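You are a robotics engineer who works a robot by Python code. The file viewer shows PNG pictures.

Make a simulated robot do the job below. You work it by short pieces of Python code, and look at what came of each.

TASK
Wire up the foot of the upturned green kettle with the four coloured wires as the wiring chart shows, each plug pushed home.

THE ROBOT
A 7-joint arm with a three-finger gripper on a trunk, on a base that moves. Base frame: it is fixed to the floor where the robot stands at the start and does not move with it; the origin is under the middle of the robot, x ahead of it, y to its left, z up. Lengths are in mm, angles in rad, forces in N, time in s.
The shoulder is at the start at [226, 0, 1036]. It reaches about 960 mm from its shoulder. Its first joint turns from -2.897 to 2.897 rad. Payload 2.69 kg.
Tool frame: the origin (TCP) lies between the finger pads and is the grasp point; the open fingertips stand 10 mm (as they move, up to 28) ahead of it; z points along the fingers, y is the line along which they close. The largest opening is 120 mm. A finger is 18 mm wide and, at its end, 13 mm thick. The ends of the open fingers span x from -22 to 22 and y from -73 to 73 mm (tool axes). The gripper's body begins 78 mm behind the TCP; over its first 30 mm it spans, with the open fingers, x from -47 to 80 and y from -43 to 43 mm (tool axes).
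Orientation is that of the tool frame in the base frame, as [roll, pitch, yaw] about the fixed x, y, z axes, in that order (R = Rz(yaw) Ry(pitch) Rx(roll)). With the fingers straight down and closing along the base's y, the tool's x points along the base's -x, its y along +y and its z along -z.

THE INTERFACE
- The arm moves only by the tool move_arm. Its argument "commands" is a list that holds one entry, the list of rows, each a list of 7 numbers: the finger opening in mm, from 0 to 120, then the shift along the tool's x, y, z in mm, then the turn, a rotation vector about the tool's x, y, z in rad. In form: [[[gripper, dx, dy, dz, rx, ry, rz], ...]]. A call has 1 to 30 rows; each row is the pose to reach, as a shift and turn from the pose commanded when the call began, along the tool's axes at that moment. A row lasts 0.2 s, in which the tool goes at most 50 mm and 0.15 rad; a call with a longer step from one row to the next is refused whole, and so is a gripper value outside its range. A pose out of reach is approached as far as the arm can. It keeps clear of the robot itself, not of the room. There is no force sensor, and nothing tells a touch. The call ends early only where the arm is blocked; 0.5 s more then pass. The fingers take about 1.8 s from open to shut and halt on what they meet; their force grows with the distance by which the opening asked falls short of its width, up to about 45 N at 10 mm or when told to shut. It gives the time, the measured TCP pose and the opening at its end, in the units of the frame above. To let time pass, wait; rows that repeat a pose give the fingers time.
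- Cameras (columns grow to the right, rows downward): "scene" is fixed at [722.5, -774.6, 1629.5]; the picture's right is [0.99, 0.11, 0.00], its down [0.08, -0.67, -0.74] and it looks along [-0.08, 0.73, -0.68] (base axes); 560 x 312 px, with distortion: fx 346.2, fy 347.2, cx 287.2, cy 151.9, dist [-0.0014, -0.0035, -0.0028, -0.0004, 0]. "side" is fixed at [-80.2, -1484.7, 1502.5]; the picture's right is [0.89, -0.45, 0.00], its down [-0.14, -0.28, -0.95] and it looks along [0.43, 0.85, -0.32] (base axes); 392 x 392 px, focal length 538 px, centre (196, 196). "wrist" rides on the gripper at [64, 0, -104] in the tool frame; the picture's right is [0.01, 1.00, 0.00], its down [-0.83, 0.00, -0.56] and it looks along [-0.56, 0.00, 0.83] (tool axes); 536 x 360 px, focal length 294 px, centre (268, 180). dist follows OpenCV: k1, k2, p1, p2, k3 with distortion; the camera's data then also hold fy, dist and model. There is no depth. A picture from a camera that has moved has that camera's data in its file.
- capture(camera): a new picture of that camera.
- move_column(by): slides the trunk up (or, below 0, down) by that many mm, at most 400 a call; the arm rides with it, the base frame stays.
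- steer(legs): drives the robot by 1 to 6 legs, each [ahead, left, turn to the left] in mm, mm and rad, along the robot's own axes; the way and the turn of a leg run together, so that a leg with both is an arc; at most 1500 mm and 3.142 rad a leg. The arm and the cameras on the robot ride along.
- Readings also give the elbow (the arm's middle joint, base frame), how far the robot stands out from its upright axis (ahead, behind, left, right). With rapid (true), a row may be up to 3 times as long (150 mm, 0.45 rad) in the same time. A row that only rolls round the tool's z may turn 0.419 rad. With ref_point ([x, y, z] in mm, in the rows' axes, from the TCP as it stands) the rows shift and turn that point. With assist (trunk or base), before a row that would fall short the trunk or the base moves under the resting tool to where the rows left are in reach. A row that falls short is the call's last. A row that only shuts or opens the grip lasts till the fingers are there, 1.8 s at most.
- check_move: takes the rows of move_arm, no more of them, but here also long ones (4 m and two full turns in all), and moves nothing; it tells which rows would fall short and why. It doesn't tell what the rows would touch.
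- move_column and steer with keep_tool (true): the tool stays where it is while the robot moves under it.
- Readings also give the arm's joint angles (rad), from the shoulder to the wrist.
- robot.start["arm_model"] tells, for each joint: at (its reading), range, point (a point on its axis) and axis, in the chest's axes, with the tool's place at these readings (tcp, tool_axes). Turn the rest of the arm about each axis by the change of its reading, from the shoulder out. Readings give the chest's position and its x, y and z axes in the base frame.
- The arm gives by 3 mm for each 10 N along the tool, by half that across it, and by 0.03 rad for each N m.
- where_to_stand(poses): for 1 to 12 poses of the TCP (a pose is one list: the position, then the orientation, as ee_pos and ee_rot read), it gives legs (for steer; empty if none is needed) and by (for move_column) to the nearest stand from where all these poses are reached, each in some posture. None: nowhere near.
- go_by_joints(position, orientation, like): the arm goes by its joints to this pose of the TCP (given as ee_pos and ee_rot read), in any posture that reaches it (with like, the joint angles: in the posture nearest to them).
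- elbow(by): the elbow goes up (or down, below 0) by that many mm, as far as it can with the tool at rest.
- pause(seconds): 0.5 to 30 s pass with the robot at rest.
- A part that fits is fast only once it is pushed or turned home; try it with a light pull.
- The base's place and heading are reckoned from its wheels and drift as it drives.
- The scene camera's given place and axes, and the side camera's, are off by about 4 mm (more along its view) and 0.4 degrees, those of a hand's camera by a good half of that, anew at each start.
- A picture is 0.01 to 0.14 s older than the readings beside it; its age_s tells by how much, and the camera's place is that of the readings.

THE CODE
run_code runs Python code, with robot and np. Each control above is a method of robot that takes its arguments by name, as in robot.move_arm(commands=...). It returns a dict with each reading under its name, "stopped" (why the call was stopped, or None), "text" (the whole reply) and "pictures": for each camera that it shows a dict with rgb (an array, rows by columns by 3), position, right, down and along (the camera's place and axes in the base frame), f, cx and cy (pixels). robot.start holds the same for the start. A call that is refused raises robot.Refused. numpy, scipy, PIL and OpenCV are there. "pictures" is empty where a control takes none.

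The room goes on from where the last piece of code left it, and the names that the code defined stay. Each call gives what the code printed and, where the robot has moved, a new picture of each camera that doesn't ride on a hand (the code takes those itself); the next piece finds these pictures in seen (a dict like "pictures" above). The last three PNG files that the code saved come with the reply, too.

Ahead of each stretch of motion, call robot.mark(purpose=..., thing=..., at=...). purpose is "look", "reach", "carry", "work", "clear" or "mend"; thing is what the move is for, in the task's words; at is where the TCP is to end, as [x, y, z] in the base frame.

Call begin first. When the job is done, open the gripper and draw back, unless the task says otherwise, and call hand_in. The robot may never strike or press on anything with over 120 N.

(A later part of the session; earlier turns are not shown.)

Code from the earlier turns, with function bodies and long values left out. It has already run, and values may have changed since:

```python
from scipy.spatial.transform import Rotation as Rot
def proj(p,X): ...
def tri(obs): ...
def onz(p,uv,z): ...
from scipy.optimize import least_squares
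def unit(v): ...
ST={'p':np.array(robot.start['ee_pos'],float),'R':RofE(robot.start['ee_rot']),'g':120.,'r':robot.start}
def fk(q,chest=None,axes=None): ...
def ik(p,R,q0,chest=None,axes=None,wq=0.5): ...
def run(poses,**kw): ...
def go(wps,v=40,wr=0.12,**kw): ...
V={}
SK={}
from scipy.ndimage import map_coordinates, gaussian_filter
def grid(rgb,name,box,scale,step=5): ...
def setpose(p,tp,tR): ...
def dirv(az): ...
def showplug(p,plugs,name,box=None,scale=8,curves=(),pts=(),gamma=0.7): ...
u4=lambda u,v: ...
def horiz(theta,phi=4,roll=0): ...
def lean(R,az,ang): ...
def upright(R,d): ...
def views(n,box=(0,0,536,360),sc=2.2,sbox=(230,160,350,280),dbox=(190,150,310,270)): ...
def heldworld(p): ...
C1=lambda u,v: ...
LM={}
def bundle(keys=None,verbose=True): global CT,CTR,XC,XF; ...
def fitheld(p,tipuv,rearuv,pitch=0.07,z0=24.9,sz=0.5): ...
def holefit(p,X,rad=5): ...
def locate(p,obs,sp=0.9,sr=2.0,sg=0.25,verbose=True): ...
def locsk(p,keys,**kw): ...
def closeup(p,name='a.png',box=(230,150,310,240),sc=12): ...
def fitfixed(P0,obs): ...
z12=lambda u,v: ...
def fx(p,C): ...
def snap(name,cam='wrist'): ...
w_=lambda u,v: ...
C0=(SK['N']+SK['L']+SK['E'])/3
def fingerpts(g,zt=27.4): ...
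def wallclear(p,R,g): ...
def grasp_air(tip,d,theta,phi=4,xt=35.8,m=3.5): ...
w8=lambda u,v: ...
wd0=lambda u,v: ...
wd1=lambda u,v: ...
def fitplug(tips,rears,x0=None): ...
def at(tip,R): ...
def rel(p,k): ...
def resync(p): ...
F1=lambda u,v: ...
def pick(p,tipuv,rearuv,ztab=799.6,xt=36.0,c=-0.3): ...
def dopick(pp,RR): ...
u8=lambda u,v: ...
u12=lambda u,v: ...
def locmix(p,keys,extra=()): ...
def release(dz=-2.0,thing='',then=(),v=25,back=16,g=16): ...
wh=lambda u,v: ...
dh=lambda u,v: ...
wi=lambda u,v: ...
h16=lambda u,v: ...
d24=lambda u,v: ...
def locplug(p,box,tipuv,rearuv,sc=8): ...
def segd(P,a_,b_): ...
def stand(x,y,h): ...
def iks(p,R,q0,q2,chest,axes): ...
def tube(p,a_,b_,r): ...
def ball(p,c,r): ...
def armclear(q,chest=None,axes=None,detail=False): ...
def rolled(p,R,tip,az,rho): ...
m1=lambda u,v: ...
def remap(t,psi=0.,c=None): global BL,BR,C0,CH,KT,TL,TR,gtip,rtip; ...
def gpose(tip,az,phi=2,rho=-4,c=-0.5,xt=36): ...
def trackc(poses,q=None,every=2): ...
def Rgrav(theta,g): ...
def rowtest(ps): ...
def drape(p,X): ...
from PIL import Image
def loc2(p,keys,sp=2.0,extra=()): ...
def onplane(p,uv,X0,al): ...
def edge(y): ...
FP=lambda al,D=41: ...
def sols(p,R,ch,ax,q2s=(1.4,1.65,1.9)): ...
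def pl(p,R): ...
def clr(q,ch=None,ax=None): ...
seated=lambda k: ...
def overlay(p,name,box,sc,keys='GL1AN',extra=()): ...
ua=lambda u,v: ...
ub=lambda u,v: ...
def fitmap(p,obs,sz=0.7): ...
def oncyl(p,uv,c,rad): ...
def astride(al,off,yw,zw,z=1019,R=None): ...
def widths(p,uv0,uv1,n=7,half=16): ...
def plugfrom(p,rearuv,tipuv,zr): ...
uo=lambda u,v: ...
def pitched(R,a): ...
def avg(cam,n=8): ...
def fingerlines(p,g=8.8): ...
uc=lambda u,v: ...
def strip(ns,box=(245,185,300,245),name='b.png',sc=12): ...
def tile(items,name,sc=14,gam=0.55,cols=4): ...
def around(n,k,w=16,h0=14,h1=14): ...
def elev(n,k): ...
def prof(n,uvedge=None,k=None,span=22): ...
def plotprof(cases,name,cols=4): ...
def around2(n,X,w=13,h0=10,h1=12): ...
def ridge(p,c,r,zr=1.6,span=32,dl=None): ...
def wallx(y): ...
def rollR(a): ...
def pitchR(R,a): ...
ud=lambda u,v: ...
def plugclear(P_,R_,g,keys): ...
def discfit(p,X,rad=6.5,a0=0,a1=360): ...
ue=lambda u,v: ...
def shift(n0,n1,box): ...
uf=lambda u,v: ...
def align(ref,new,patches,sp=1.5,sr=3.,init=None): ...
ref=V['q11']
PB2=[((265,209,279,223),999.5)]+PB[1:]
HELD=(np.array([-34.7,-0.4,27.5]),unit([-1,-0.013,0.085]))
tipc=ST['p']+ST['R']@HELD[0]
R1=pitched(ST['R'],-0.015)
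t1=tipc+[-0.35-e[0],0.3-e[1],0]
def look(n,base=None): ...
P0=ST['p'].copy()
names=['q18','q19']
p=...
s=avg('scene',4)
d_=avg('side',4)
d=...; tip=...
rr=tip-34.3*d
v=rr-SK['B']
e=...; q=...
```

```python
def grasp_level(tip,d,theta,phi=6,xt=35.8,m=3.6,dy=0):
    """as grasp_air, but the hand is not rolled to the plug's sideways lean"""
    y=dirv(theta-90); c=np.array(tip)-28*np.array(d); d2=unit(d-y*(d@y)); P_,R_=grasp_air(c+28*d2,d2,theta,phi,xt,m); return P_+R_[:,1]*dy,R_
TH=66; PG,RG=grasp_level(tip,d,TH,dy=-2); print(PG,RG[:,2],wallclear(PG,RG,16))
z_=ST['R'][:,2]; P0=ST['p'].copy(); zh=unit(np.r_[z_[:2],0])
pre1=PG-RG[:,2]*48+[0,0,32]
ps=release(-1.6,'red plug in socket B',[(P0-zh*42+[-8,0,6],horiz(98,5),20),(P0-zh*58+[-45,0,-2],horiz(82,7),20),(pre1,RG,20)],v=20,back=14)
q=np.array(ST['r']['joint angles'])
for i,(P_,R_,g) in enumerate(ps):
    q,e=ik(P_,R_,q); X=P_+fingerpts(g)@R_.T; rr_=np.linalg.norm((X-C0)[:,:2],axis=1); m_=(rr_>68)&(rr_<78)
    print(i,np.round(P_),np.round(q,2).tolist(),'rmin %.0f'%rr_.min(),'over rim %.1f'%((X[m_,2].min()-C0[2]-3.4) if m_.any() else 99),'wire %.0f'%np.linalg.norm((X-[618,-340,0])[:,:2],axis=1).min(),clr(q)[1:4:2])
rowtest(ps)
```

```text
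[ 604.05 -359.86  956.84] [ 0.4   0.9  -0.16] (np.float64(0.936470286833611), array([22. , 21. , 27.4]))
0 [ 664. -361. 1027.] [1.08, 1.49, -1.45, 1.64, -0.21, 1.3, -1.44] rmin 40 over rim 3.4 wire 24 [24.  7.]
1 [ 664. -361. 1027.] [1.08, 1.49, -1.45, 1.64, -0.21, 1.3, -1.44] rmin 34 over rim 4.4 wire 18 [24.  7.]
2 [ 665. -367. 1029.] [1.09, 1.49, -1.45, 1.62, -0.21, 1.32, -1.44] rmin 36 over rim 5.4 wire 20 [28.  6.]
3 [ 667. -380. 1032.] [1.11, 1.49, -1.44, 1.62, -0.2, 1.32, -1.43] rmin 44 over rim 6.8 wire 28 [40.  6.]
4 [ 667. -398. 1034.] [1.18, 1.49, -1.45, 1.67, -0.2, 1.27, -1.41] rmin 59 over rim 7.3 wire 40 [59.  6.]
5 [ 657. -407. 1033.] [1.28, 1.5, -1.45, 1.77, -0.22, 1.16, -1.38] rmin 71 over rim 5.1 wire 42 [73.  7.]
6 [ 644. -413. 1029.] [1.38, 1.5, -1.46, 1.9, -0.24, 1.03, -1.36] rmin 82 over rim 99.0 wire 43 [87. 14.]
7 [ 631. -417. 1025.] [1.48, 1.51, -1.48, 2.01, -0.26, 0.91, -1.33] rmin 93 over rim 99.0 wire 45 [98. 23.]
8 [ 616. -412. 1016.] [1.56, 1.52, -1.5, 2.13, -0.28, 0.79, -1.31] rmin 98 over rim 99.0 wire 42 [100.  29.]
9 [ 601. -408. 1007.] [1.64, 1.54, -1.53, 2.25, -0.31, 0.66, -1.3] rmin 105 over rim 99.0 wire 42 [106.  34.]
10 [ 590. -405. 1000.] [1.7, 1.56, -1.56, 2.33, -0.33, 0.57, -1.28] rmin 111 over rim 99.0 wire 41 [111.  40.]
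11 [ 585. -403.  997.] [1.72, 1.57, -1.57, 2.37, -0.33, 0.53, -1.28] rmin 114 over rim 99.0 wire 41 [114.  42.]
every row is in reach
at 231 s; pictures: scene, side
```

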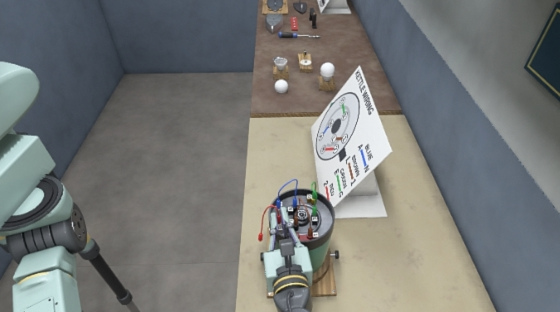

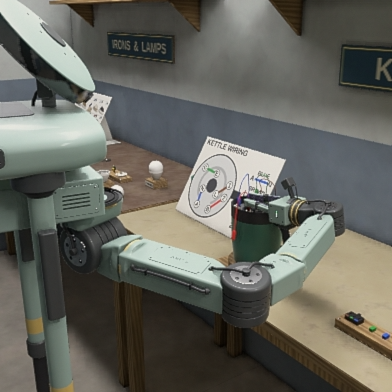

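```python
run(ps)
p=views('r1',sbox=(220,170,340,290),dbox=(200,170,320,290)); overlay(p,'b.png',(230,60,450,300),4.5,keys='ABLN1E',extra=[(tip,d)])
```

```text
t 233.6 pos [ 582.  -403.6  996.9] err [-2.78 -0.47  0.33] roterr(mrad) [ 5.89 -3.91 -1.42] g 19.2 stopped None
  q [1.728, 1.546, -1.567, 2.374, -0.361, 0.532, -1.26] elbow [178.7, -804.4, 1024.3] chest [101.1, -443.6, 1034.6]
at 234 s; pictures: scene, side, a.png, c.png, b.png
```

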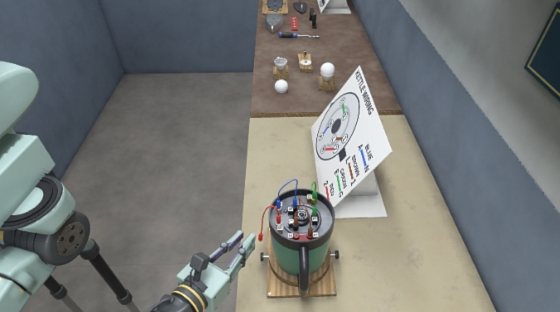

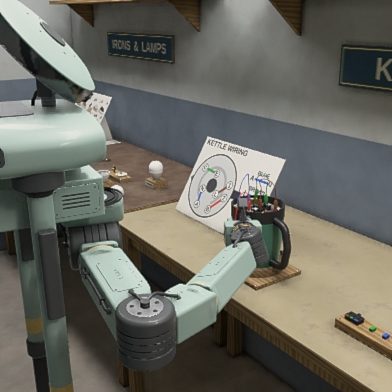

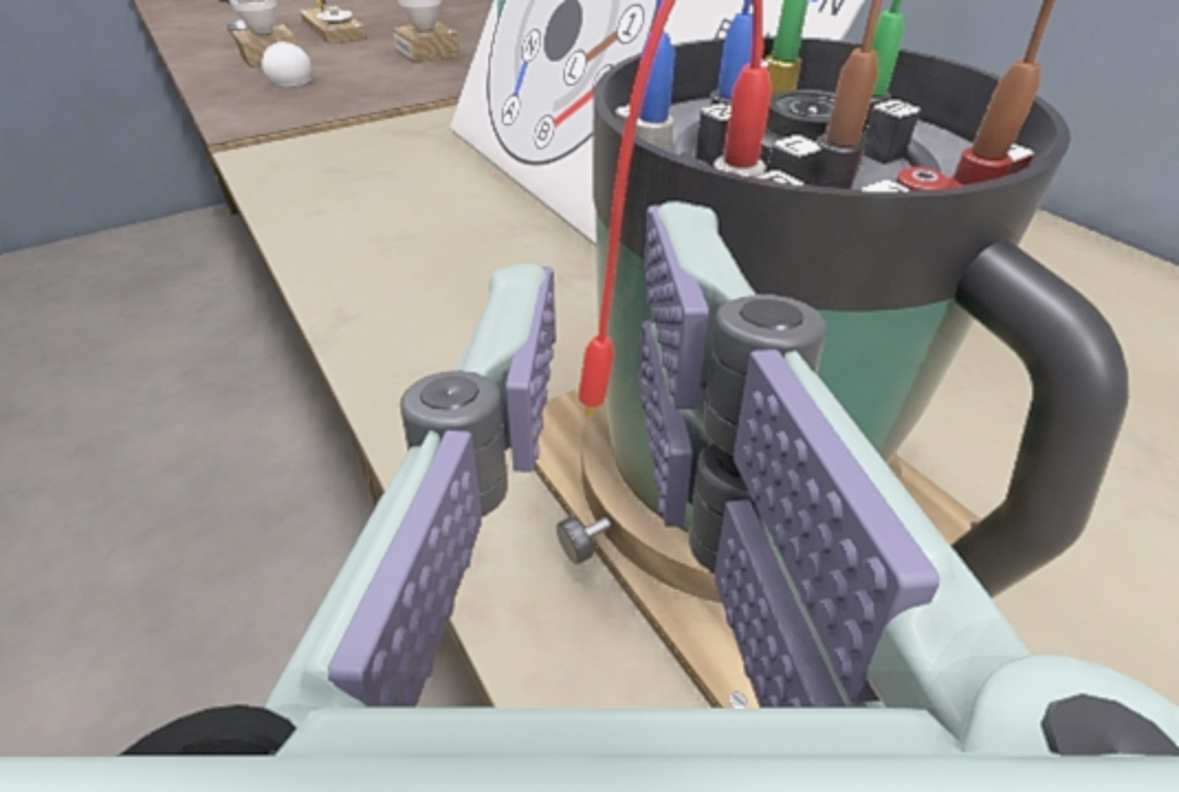

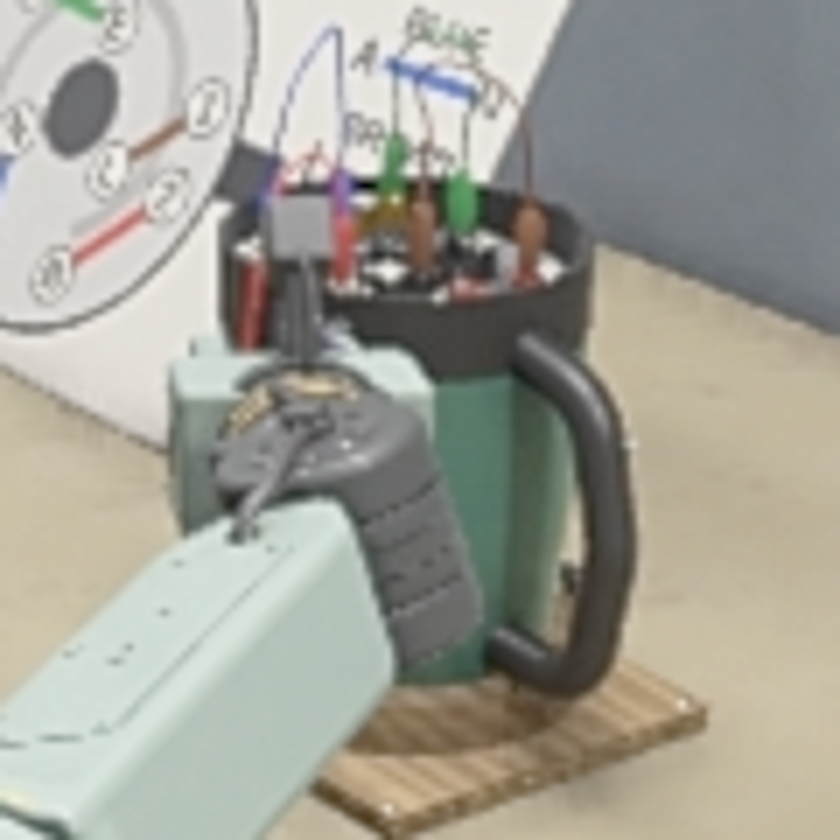

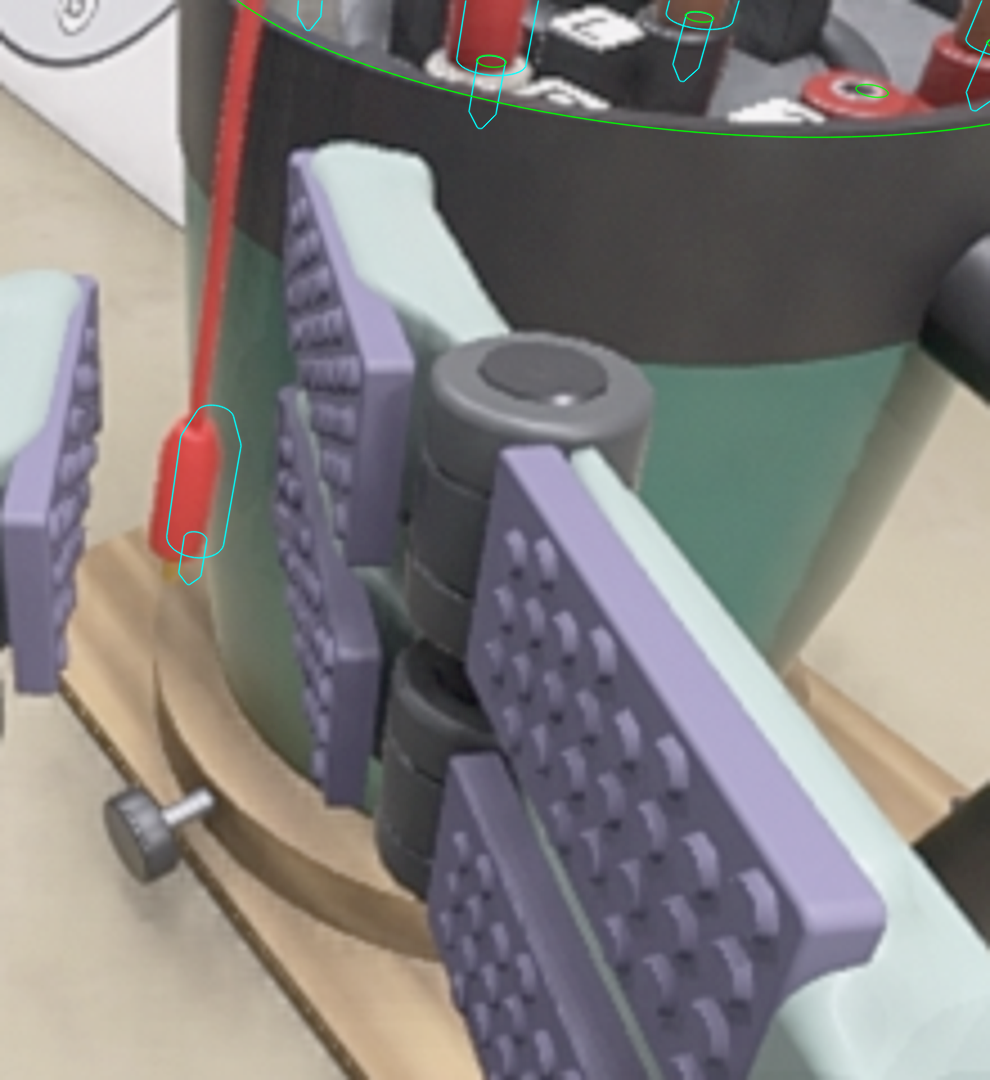

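```python
p=V['r1']; p['rgb']=avg('wrist',8)['rgb']; setpose(p,*p['prior'])
grid(p['rgb'],'b.png',(275,0,485,100),6.5)
h2,s_=holefit(p,np.array([925/2.2,177/2.2])); print(h2,s_)
locate(p,[(SK['2'],h2),(LM['ctr'],np.array([807/2.2,106/2.2])),(SK['B'],np.array([741/2.2,163/2.2])),(SK['A'],np.array([653/2.2,119/2.2]))],sp=2,sr=3,sg=0.4)
overlay(p,'a.png',(275,0,485,100),6.5,keys='ABLN1EG')
for k in 'BAL1E':
    a=ridge(p,SK[k]+[0,0,24.0],3.1); b=ridge(p,SK[k]-[0,0,0.3],6.3); print(k,'H %.2f'%(a[0]-b[0]),'rear %.2f (%.0f) el %.0f'%a,'sock %.2f (%.0f) el %.0f'%b)
grid(p['rgb'],'c.png',(250,140,295,200),14)
```

```text
[420.51  79.83] 78.67495676191658
pose shift [ 0.68 -0.98  0.7   1.02  3.39 -7.96] resid [-0.52 -0.05  1.88  1.15 -0.78 -0.32 -0.28 -0.69]
B H 0.52 rear 1.00 (27) el 16 sock 0.48 (59) el 22
A H -1.76 rear -1.72 (2) el 14 sock 0.04 (82) el 20
L H 0.92 rear 0.56 (29) el 14 sock -0.36 (56) el 20
1 H 0.76 rear 0.44 (34) el 13 sock -0.32 (62) el 19
E H 1.12 rear 0.52 (33) el 11 sock -0.60 (17) el 16
at 234 s; pictures: b.png, a.png, c.png
```

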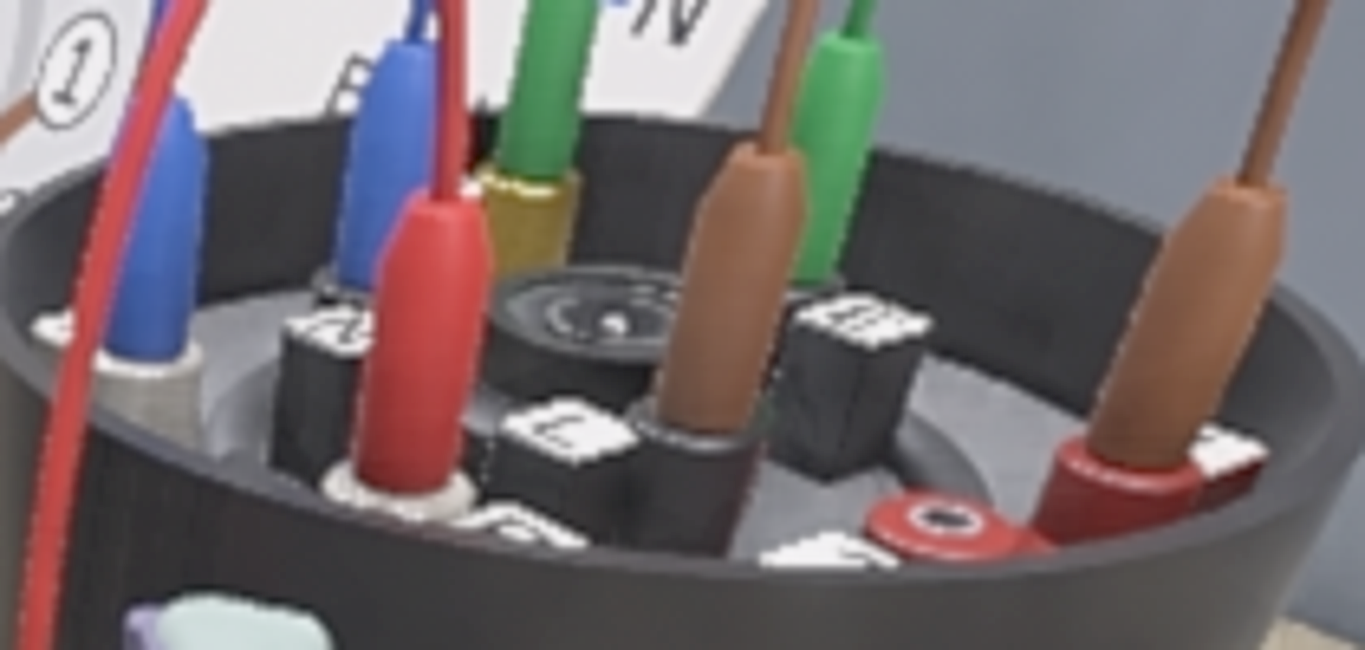

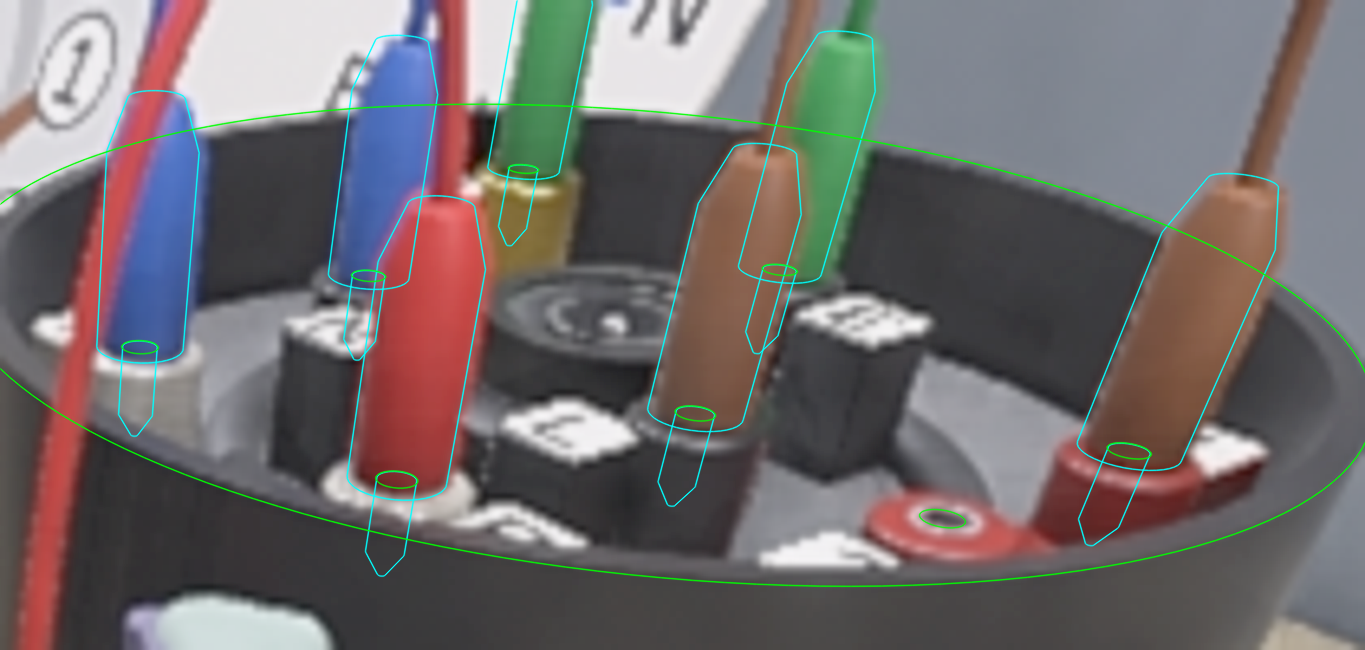

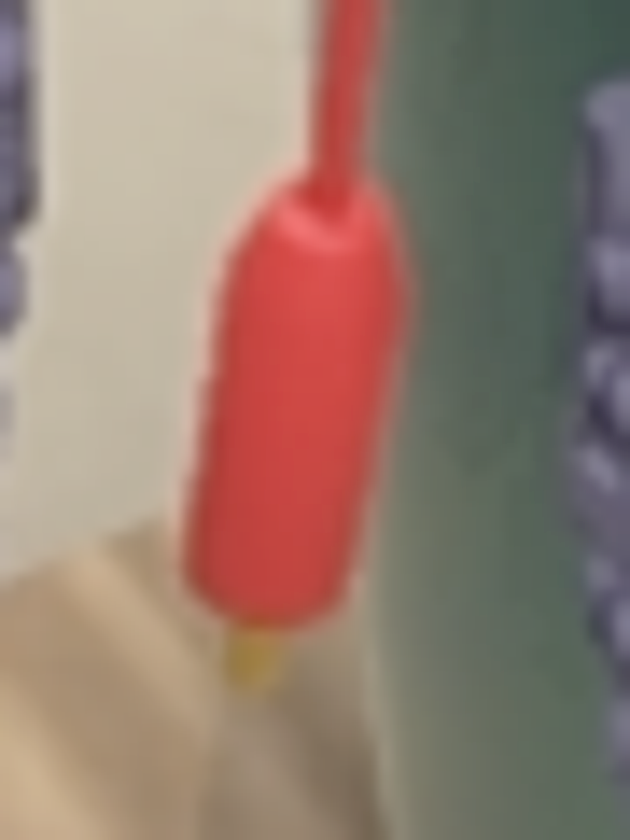

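```python
p=V['r1']; setpose(p,*p['prior']); ug=lambda u,v:np.array([250+u/14,140+v/14])
s=avg('scene',4); V['r1s']=s
T1,R1_=ug(247,700),ug(329,207)
tip,d=fitplug([(s,(240+241/12,180+745/12)),(p,T1)],[(s,(240+252/12,180+645/12)),(p,R1_)]); print(tip-34.3*d)
resync(p)
TH=62; PG,RG=grasp_level(tip,d,TH,dy=-2); print(PG,RG[:,2],wallclear(PG,RG,16))
pre2=PG-RG[:,2]*36
q,e=ik(pre2,RG,np.array(ST['r']['joint angles'])); print(q,e); print(ik(PG,RG,q))
robot.mark(purpose='reach',thing='free plug of the red wire',at=[float(x) for x in pre2])
go([(pre2,RG,19)],v=14)
p=snap('r2'); showplug(p,[(tip,d)],'a.png',(245,100,305,180),13); grid(p['rgb'],'b.png',(0,0,536,360),2.2)
```

```text
fit [ 610.28 -336.    913.11   -0.12    0.02   -0.99] [-0.19 -0.78  0.16  0.22 -0.17 -0.31  0.08  0.06]
[ 614.32 -336.52  947.17]
[ 601.29 -355.26  952.12] [ 0.46  0.87 -0.15] (np.float64(1.6232495686000163), array([22. , 21. , 27.4]))
[ 1.72  1.52 -1.7   2.44 -0.43  0.37 -1.3 ] 0.00035255284459769886
(array([ 1.6 ,  1.54, -1.72,  2.43, -0.44,  0.26, -1.29]), np.float64(0.0002641110796161991))
t 235.2 pos [ 584.4 -388.   958.7] err [-0.17 -1.29  1.31] roterr(mrad) [-5.61  1.83  6.38] g 19.2 stopped None
  q [1.719, 1.515, -1.693, 2.429, -0.443, 0.386, -1.293] elbow [181.0, -805.3, 1012.3] chest [101.3, -443.6, 1034.5]
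at 235 s; pictures: scene, side, a.png, b.png
```

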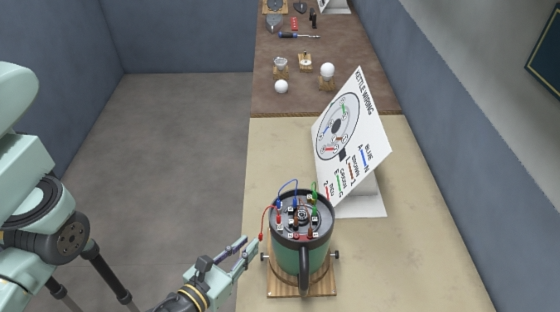

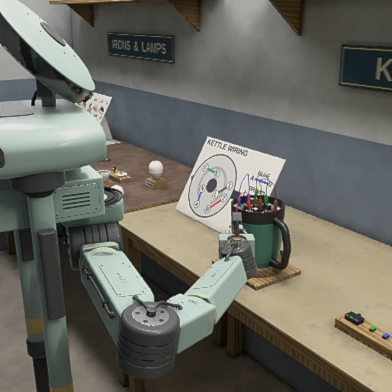

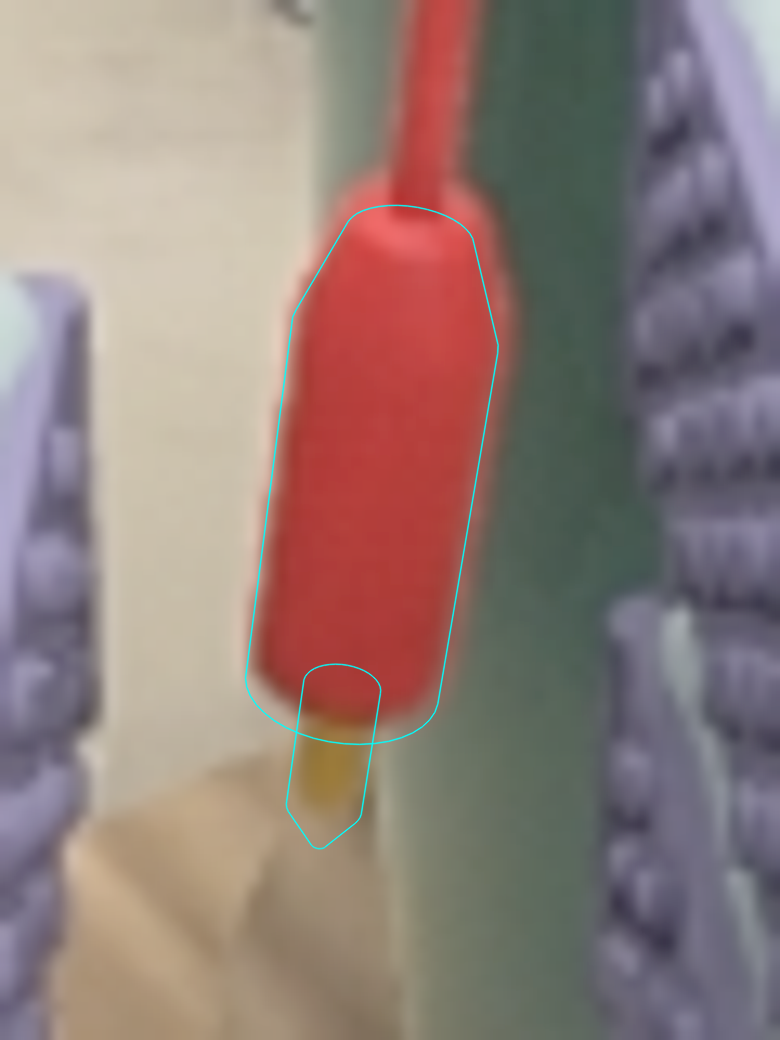

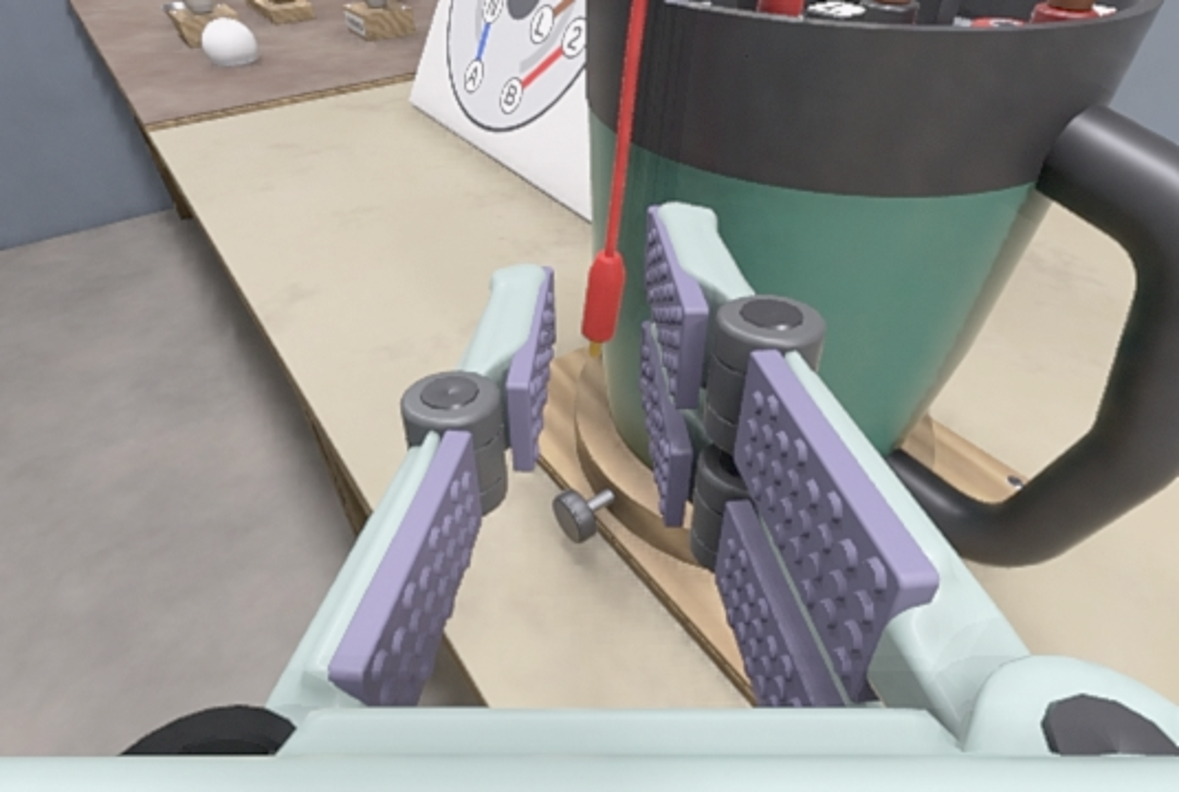

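```python
p=V['r2']; p['rgb']=avg('wrist',6)['rgb']; uh=lambda u,v:np.array([245+u/13,100+v/13]); T2,R2_=uh(322,822),uh(417,208)
def lumw(p,tipuv,rearuv,n=9,half=13,f0=0.25,f1=0.68):
    Y=p['rgb'].astype(float)[...,1]; a=np.array(rearuv); b=np.array(tipuv); t=unit(np.r_[b-a,0])[:2]; nn=np.array([t[1],-t[0]]); x=np.arange(-half,half+.01,0.05); W=[]
    for s in np.linspace(f0,f1,n):
        P=a+(b-a)*s+x[:,None]*nn; v=map_coordinates(Y,[P[:,1]-.5,P[:,0]-.5],order=3); dv=np.gradient(v); m=len(x)//2
        W.append(x[m+80+np.argmax(dv[m+80:])]-x[np.argmin(dv[:m-80])])
    return np.array(W),a+(b-a)*(f0+f1)/2
w1,_=lumw(V['q1'],u8(344,617),u8(342,208),half=11.5); p1=V['q1']; X=onz(p1,_,804.35); print('q1',np.round(w1,1),np.median(w1),9.5*294/((X-p1['position'])@p1['along']))
for n,T_,R_ in (('r1',T1,R1_),('r2',T2,R2_)):
    w,_=lumw(V[n],T_,R_,half=10.5); print(n,np.round(w,1),np.median(w))
# far features to tie the two views' rotations
F=[((510,109),(474,76)),((545,131),(511,95)),((286,64),(229,42)),((214,151),(149,131)),((574,540),(573,517)),((456,130),(413,103))]
def refine(n0,n1,a,b,w=6):
    f=lambda n:V[n]['rgb'].astype(np.float32).mean(2); a=np.array(a)/2.2; b=np.array(b)/2.2; g=np.mgrid[-w:w+1,-w:w+1].astype(float)
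    T=map_coordinates(f(n0),[g[0]+a[1]-.5,g[1]+a[0]-.5],order=3); I=f(n1)
    def r(x):
        W=map_coordinates(I,[b[1]+x[1]-.5+g[0]*(1+x[2])+g[1]*x[3],b[0]+x[0]-.5+g[1]*(1+x[4])+g[0]*x[5]],order=3); return np.r_[((W-W.mean())/W.std()-(T-T.mean())/T.std()).ravel(),5*x[2:]]
    s=least_squares(r,np.full(6,1e-2)); return a,b+s.x[:2]
M=[refine('r1','r2',a,b) for a,b in F]
def joint(views,obsT,obsR,M,wobs=(),bias=0.0):
    n=len(views); X0=[tri([(views[0],a),(views[1],b)])[0] for a,b in M]
    def f(x):
        r=[]
        for i,v in enumerate(views):
            d6=x[6*i:6*i+6]; setpose(v,v['prior'][0]+d6[:3],Rot.from_rotvec(d6[3:]/1000).as_matrix()@v['prior'][1]); r+= [d6[:3]/0.6,d6[3:]/2.0]
        t=x[6*n:6*n+3]; dd=unit([x[6*n+3],x[6*n+4],-1])
        for v,T_,R_ in zip(views,obsT,obsR): r+=[(proj(v,t)-T_)/0.6,(proj(v,t-34.3*dd)-R_)/0.3]
        for j,(a,b) in enumerate(M):
            X=x[6*n+5+3*j:6*n+8+3*j]; r+=[(proj(views[0],X)-a)/0.4,(proj(views[1],X)-b)/0.4]
        for v,w in wobs: r.append([(9.5*294/((t-19*dd-v['position'])@v['along'])+bias-w)/0.2])
        s_=V['r1s']; r+=[(proj(s_,t)-(240+241/12,180+745/12))/1.0,(proj(s_,t-34.3*dd)-(240+252/12,180+645/12))/0.9]
        return np.concatenate(r)
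    s=least_squares(f,np.r_[np.zeros(6*n),tip,d[0],d[1],np.ravel(X0)]); f(s.x); C=np.linalg.inv(s.jac.T@s.jac)
    t=s.x[6*n:6*n+3]; dd=unit([s.x[6*n+3],s.x[6*n+4],-1]); print('tip',t,'d',dd,'sd',np.sqrt(np.diag(C))[6*n:6*n+5],'cost',s.cost)
    for v in views: print('  w',9.5*294/((t-19*dd-v['position'])@v['along']),'in tool',v['tR'].T@(t-v['tp']),v['tR'].T@dd)
    return t,dd
tip,d=joint([V['r1'],V['r2']],[T1,T2],[R1_,R2_],M)
```

```text
q1 [16.7 16.2 16.6 16.1 15.9 16.2 15.9 16.  16. ] 16.10000000000023 17.063681071591702
r1 [12.9 12.9 12.3 12.7 12.7 12.7 12.3 12.7 12.3] 12.65000000000018
r2 [15.7 15.  15.4 15.2 15.  15.  15.  14.8 14.8] 15.000000000000213
tip [ 609.79 -337.4   915.22] d [-0.11  0.03 -0.99] sd [0.83 1.54 1.58 0.02 0.02] cost 3.941911659185009
  w 12.966839521627602 in tool [-70.35  -2.27  82.37] [-0.98 -0.12  0.14]
  w 15.675872420846956 in tool [-34.08  -0.94  61.68] [-0.99 -0.11  0.13]
at 235 s; pictures: none, as the robot has not moved
```

```python
p=V['r2']; resync(p); Rk=ST['R'].copy()
c=p['tR'].T@(tip-28*d-p['tp']); mv=c-np.array([-7.8,2.0,23.8]); print(mv, wallclear(ST['p']+Rk@mv,Rk,16.5))
P3=ST['p']+Rk@(mv-[0,0,7])
robot.mark(purpose='reach',thing='free plug of the red wire',at=[float(x) for x in P3])
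go([(P3,Rk,16)],v=9)
p=snap('r3'); p['rgb']=avg('wrist',6)['rgb']; showplug(p,[(tip,d)],'a.png',(245,120,305,200),13); grid(p['rgb'],'b.png',(0,0,536,360),2.2)
s=avg('scene',4); grid(s['rgb'],'c.png',(235,205,295,265),14)
```

```text
[ 1.32  0.26 34.36] (np.float64(2.611640630081979), array([22.  , 21.25, 27.4 ]))
t 236.8 pos [ 599.8 -364.4  953.7] err [ 2.27 -1.2  -1.72] roterr(mrad) [ 1.63  1.25 -4.54] g 15.9 stopped None
  q [1.625, 1.531, -1.709, 2.423, -0.459, 0.293, -1.272] elbow [216.4, -808.3, 1016.0] chest [101.1, -443.6, 1034.6]
at 237 s; pictures: scene, side, a.png, b.png, c.png
```

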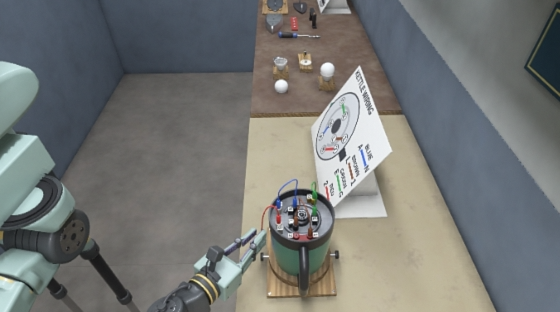

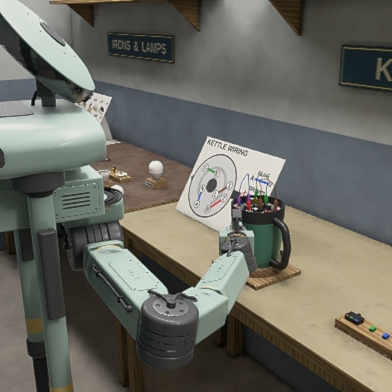

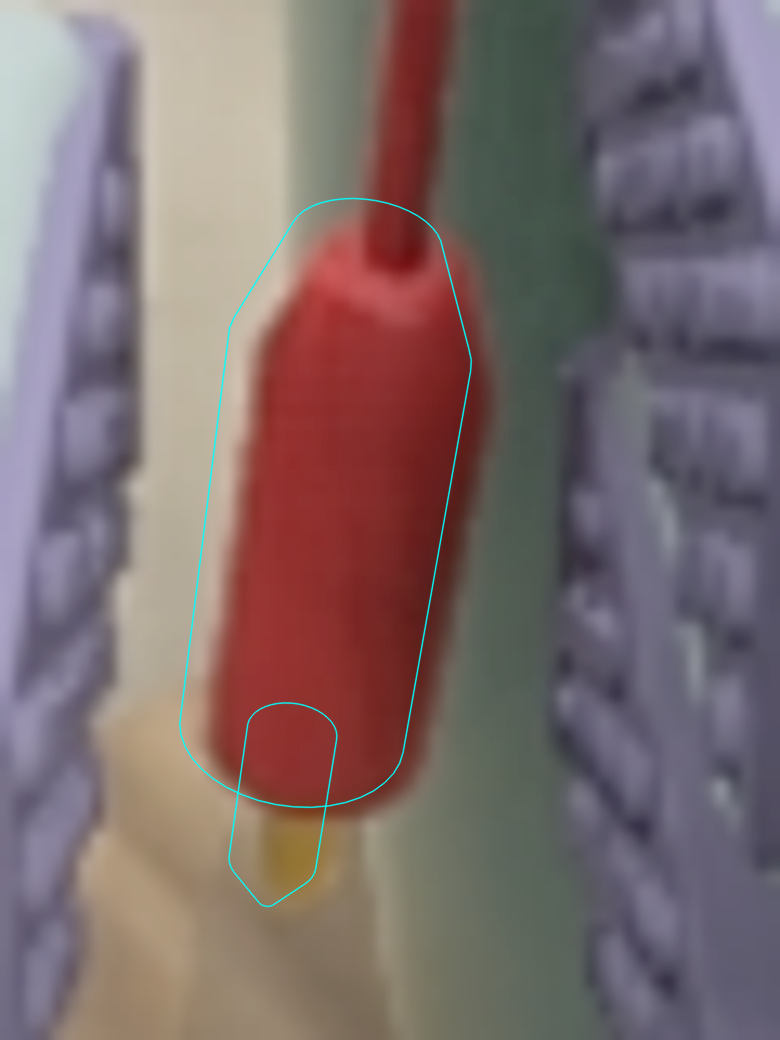

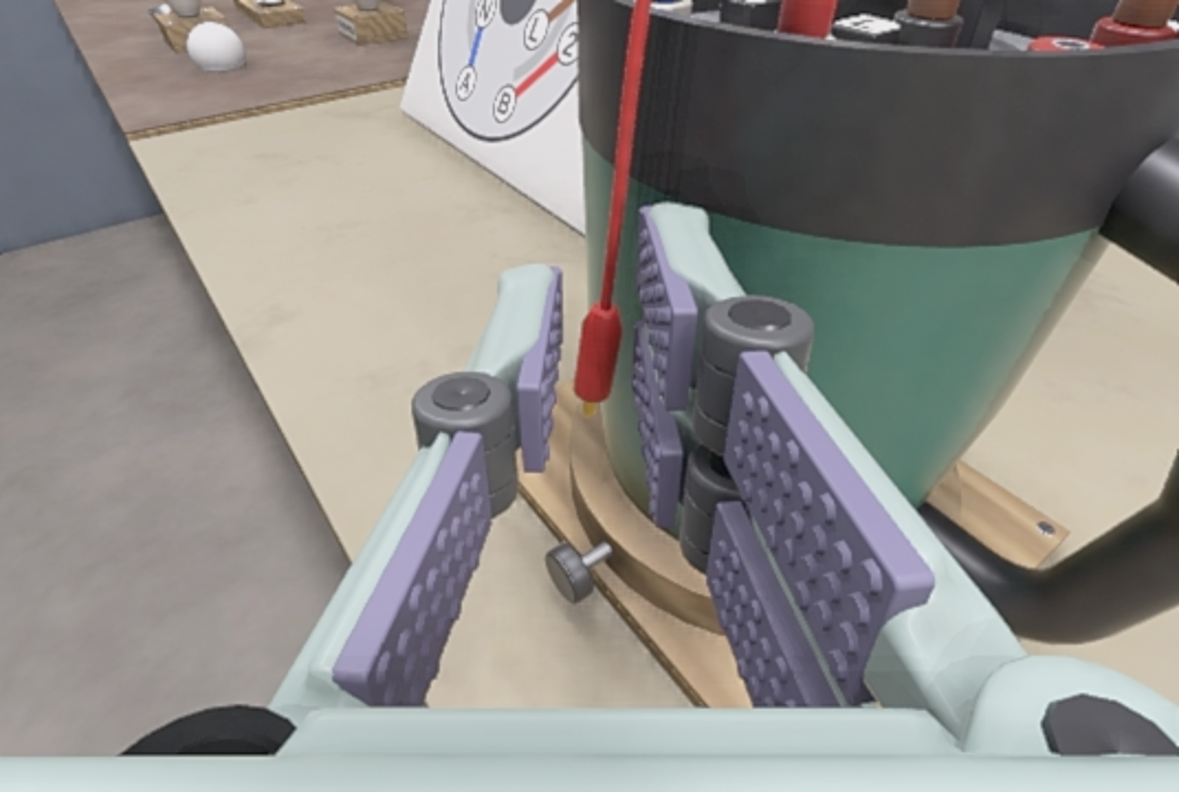

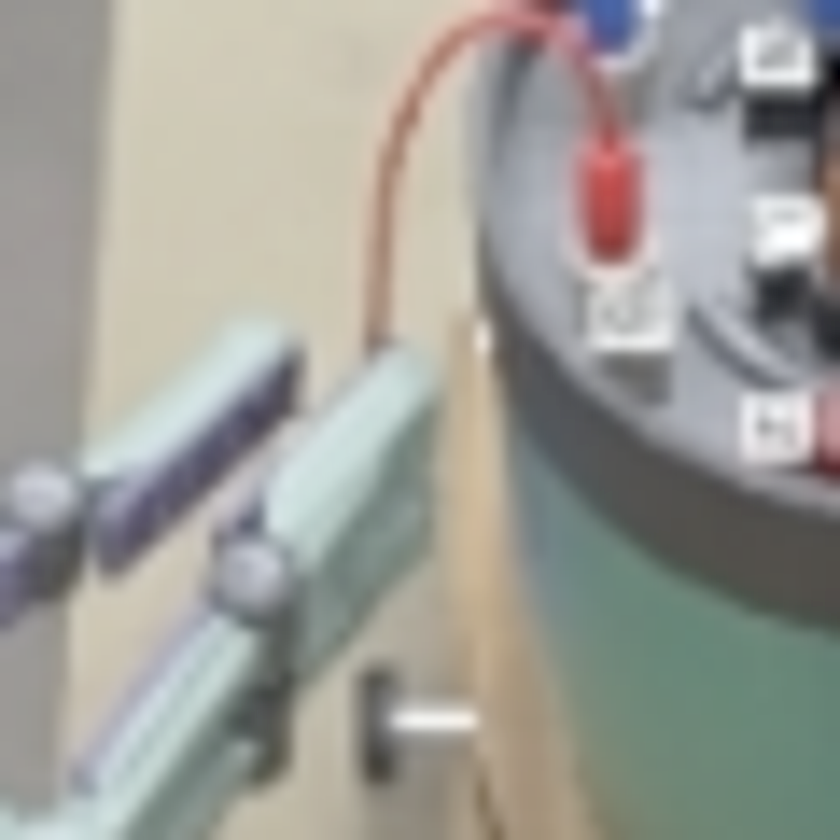

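```python
p=V['r3']; ui=lambda u,v:np.array([245+u/13,120+v/13]); T3,R3_=ui(293,918),ui(396,262)
F3=[(466,82),(504,103),(216,47),(130,141),(570,572),(402,110)]
tracks=[[a,b,refine('r2','r3',b*2.2,c)[1]] for (a,b),c in zip(M,F3)]
def bandpts(p,us,v0,v1):
    g=p['rgb'].astype(float); f=g[...,1]-g[...,0]; Yl=g[...,1]; out=[]
    for u in us:
        v=np.arange(v0,v1,0.1); c=np.mean([map_coordinates(f,[v-.5,0*v+u+k-.5],order=1) for k in (-1,0,1)],0); i=np.argmax(np.convolve(np.gradient(c),np.ones(21),'same'))
        y=np.mean([map_coordinates(Yl,[v-.5,0*v+u+k-.5],order=3) for k in (-1,0,1)],0); dy=np.gradient(y); lo=max(i-20,0); j=lo+np.argmax(dy[lo:i+20]); out.append((u,v[j]))
    return np.array(out)
BP=[np.r_[bandpts(V['r1'],[278,285],95,130),bandpts(V['r1'],range(385,430,8),125,150)],np.r_[bandpts(V['r2'],[273,290,298],48,85),bandpts(V['r2'],range(335,465,12),72,100)],np.r_[bandpts(V['r3'],[271,275],60,90),bandpts(V['r3'],range(335,490,12),92,120)]]
views_=[V['r1'],V['r2'],V['r3']]; X0=[tri(list(zip(views_,t)))[0] for t in tracks]
def f(x):
    r=[]
    for i,v in enumerate(views_):
        d6=x[6*i:6*i+6]; setpose(v,v['prior'][0]+d6[:3],Rot.from_rotvec(d6[3:]/1000).as_matrix()@v['prior'][1]); r+= [d6[:3]/0.7,d6[3:]/2.5]
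    t=x[18:21]; dd=unit([x[21],x[22],-1]); cx,cy,zb,rb=x[23:27]
    for v,T_,R_ in zip(views_,(T1,T2,T3),(R1_,R2_,R3_)): r+=[(proj(v,t)-T_)/0.6,(proj(v,t-34.3*dd)-R_)/0.3]
    for j,tr in enumerate(tracks):
        for v,uv in zip(views_,tr): r.append((proj(v,x[27+3*j:30+3*j])-uv)/0.4)
    for v,B_ in zip(views_,BP): r.append([(np.hypot(*(onz(v,uv,zb)[:2]-[cx,cy]))-rb)/0.35 for uv in B_])
    r.append([(rb-74.5)/0.6])
    return np.concatenate(r)
s=least_squares(f,np.r_[np.zeros(18),tip,d[0],d[1],C0[0],C0[1],968,74.5,np.ravel(X0)],loss='soft_l1'); res=f(s.x); C=np.linalg.pinv(s.jac.T@s.jac)
tip=s.x[18:21].copy(); d=unit([s.x[21],s.x[22],-1]); print(s.x[:18].reshape(3,6),'\n',tip,d,s.x[23:27],C0,'cost',s.cost); print(np.round(res[18:30],1),np.round(res[30:],1))
for v in views_: print('  in tool',v['tR'].T@(tip-v['tp']),v['tR'].T@d)
showplug(p,[(tip,d)],'a.png',(245,120,305,200),13); KC=s.x[23:27].copy()
```

```text
[[ 0.47 -0.2   0.03  0.07  0.5   0.04]
 [ 0.15 -0.19 -0.82 -0.19 -0.93 -0.49]
 [-0.82  0.44  0.72 -0.64  1.21  0.13]] 
 [ 609.86 -337.7   915.03] [-0.11  0.03 -0.99] [ 703.7  -310.54  968.76   74.09] [ 705.51 -310.63  999.49] cost 61.049971728435985
[-0.   0.1 -0.2 -0.4 -0.   0.  -0.  -0.1  0.1 -0.1  0.1  0.3] [ 1.1  0.  -0.4 -0.3 -0.3  0.3 -0.2 -0.  -0.   0.1  0.2 -0.1  0.8 -0.4
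  0.   0.1 -0.7  0.3 -0.7  0.5  0.3  0.   0.2 -0.5  0.8 -0.1  0.4 -0.1
 -1.3  0.2 -2.2  0.1 -0.  -0.2  1.7 -0.  50.2 -0.9  0.1  0.1 -1.3  0.2
  0.2 -0.4  0.1 -0.3 -0.  -0.8  0.2 -0.2  0.5  0.5  0.5 -0.2 -0.  -0.8
 -0.5  0.5 -0.5 -0.   0.3  0.2 -0.5  0.7 -0.6  0.5  0.4 -0.7  0.5 -0.7
  0.3  0.1  0.1 -0.7]
  in tool [-70.27  -2.33  82.24] [-0.98 -0.12  0.14]
  in tool [-33.91  -0.97  61.4 ] [-0.99 -0.12  0.13]
  in tool [-35.51  -2.28  33.47] [-0.99 -0.11  0.13]
at 237 s; pictures: a.png
```

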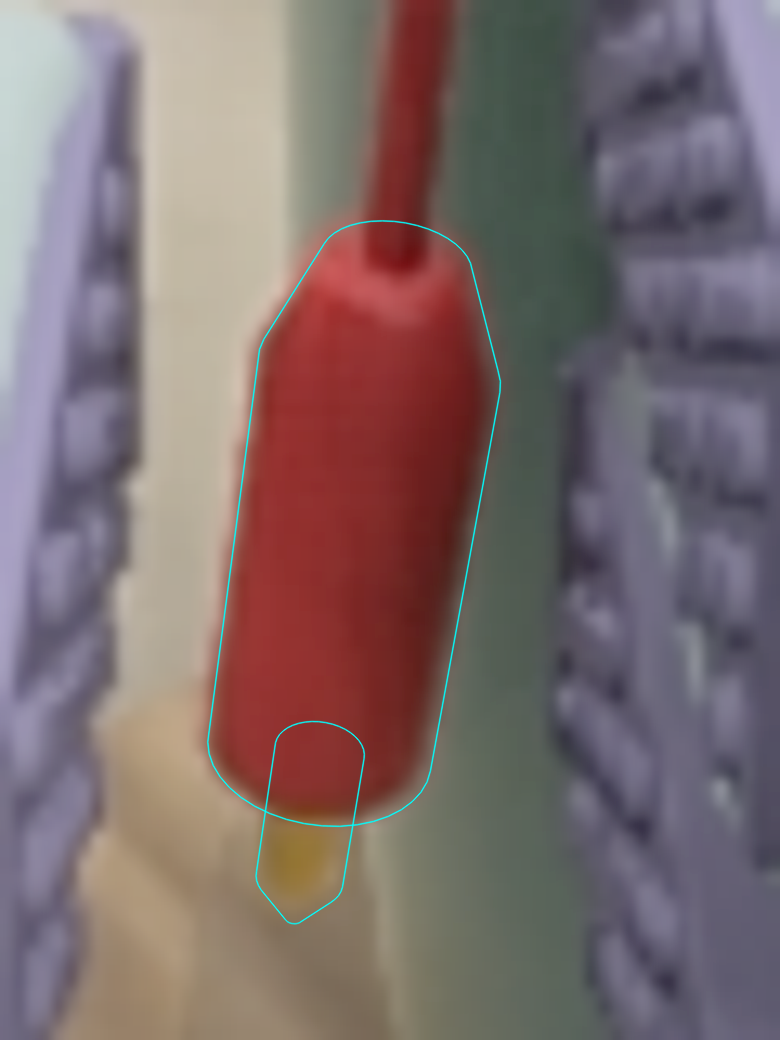

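```python
p=V['r3']; resync(p); Rk=ST['R'].copy()
c=p['tR'].T@(tip-28*d-p['tp']); mv=c-np.array([-7.8,1.5,23.3]); P4=ST['p']+Rk@mv
X=P4+fingerpts(16)@Rk.T; print(mv,np.linalg.norm(X[:,:2]-KC[:2],axis=1).min()-KC[3])
robot.mark(purpose='reach',thing='free plug of the red wire',at=[float(x) for x in P4])
run([(ST['p']+Rk@mv*0.5,Rk,16),(P4,Rk,16)])
p=snap('r4'); p['rgb']=avg('wrist',4)['rgb']; showplug(p,[(tip,d)],'a.png',(245,130,305,210),13)
print(p['tR'].T@(tip-p['tp']))
```

```text
[-0.11 -0.63  6.66] 1.385634838955383
t 237.6 pos [ 600.9 -358.   952.1] err [-0.55 -0.87 -2.  ] roterr(mrad) [ 0.83 -0.3   0.13] g 15.9 stopped None
  q [1.606, 1.532, -1.717, 2.421, -0.464, 0.272, -1.271] elbow [220.6, -806.3, 1018.5] chest [101.1, -443.6, 1034.6]
[-33.2   -1.91  27.25]
at 238 s; pictures: scene, side, a.png
```

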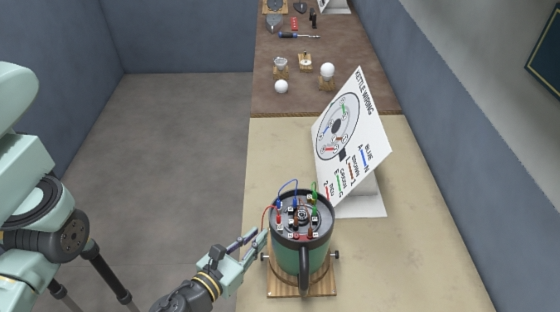

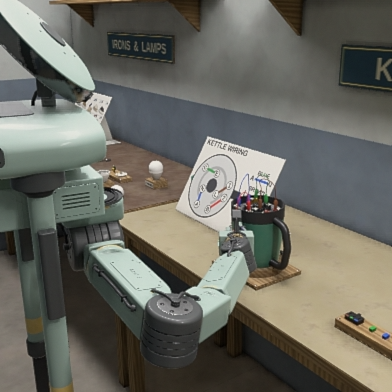

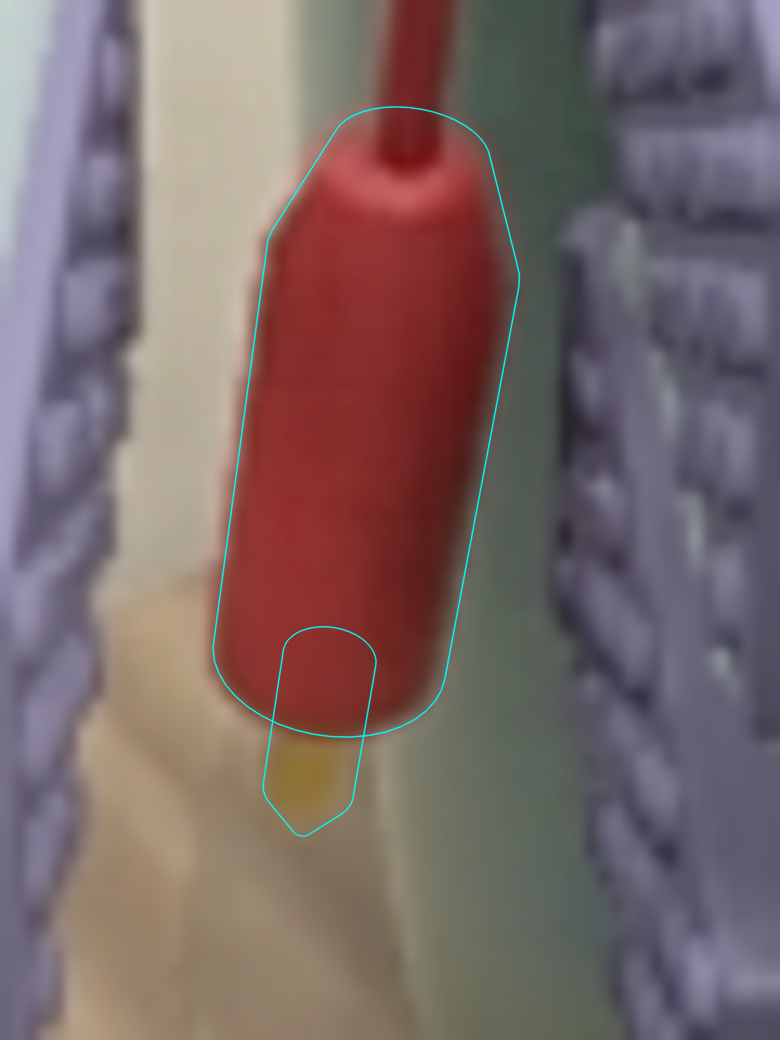

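```python
import inspect
p=avg('wrist',6); V['r5']=p
print(p['tp'],ST['p'],Rot.from_matrix(p['tR']@ST['R'].T).as_rotvec())
print(p['tR'].T@(tip-p['tp']))
Image.fromarray(p['rgb']).resize((1072,720),Image.BICUBIC).save('a.png')
showplug(p,[(tip,d)],'b.png',(225,120,315,215),11)
print(wallclear(p['tp'],p['tR'],16))
```

```text
[ 601.33 -357.96  951.97] [ 601.45 -357.13  954.1 ] [ 0. -0.  0.]
[-33.2   -1.91  27.25]
(np.float64(2.54782295522088), array([22. , 21. , 27.4]))
at 238 s; pictures: a.png, b.png
```

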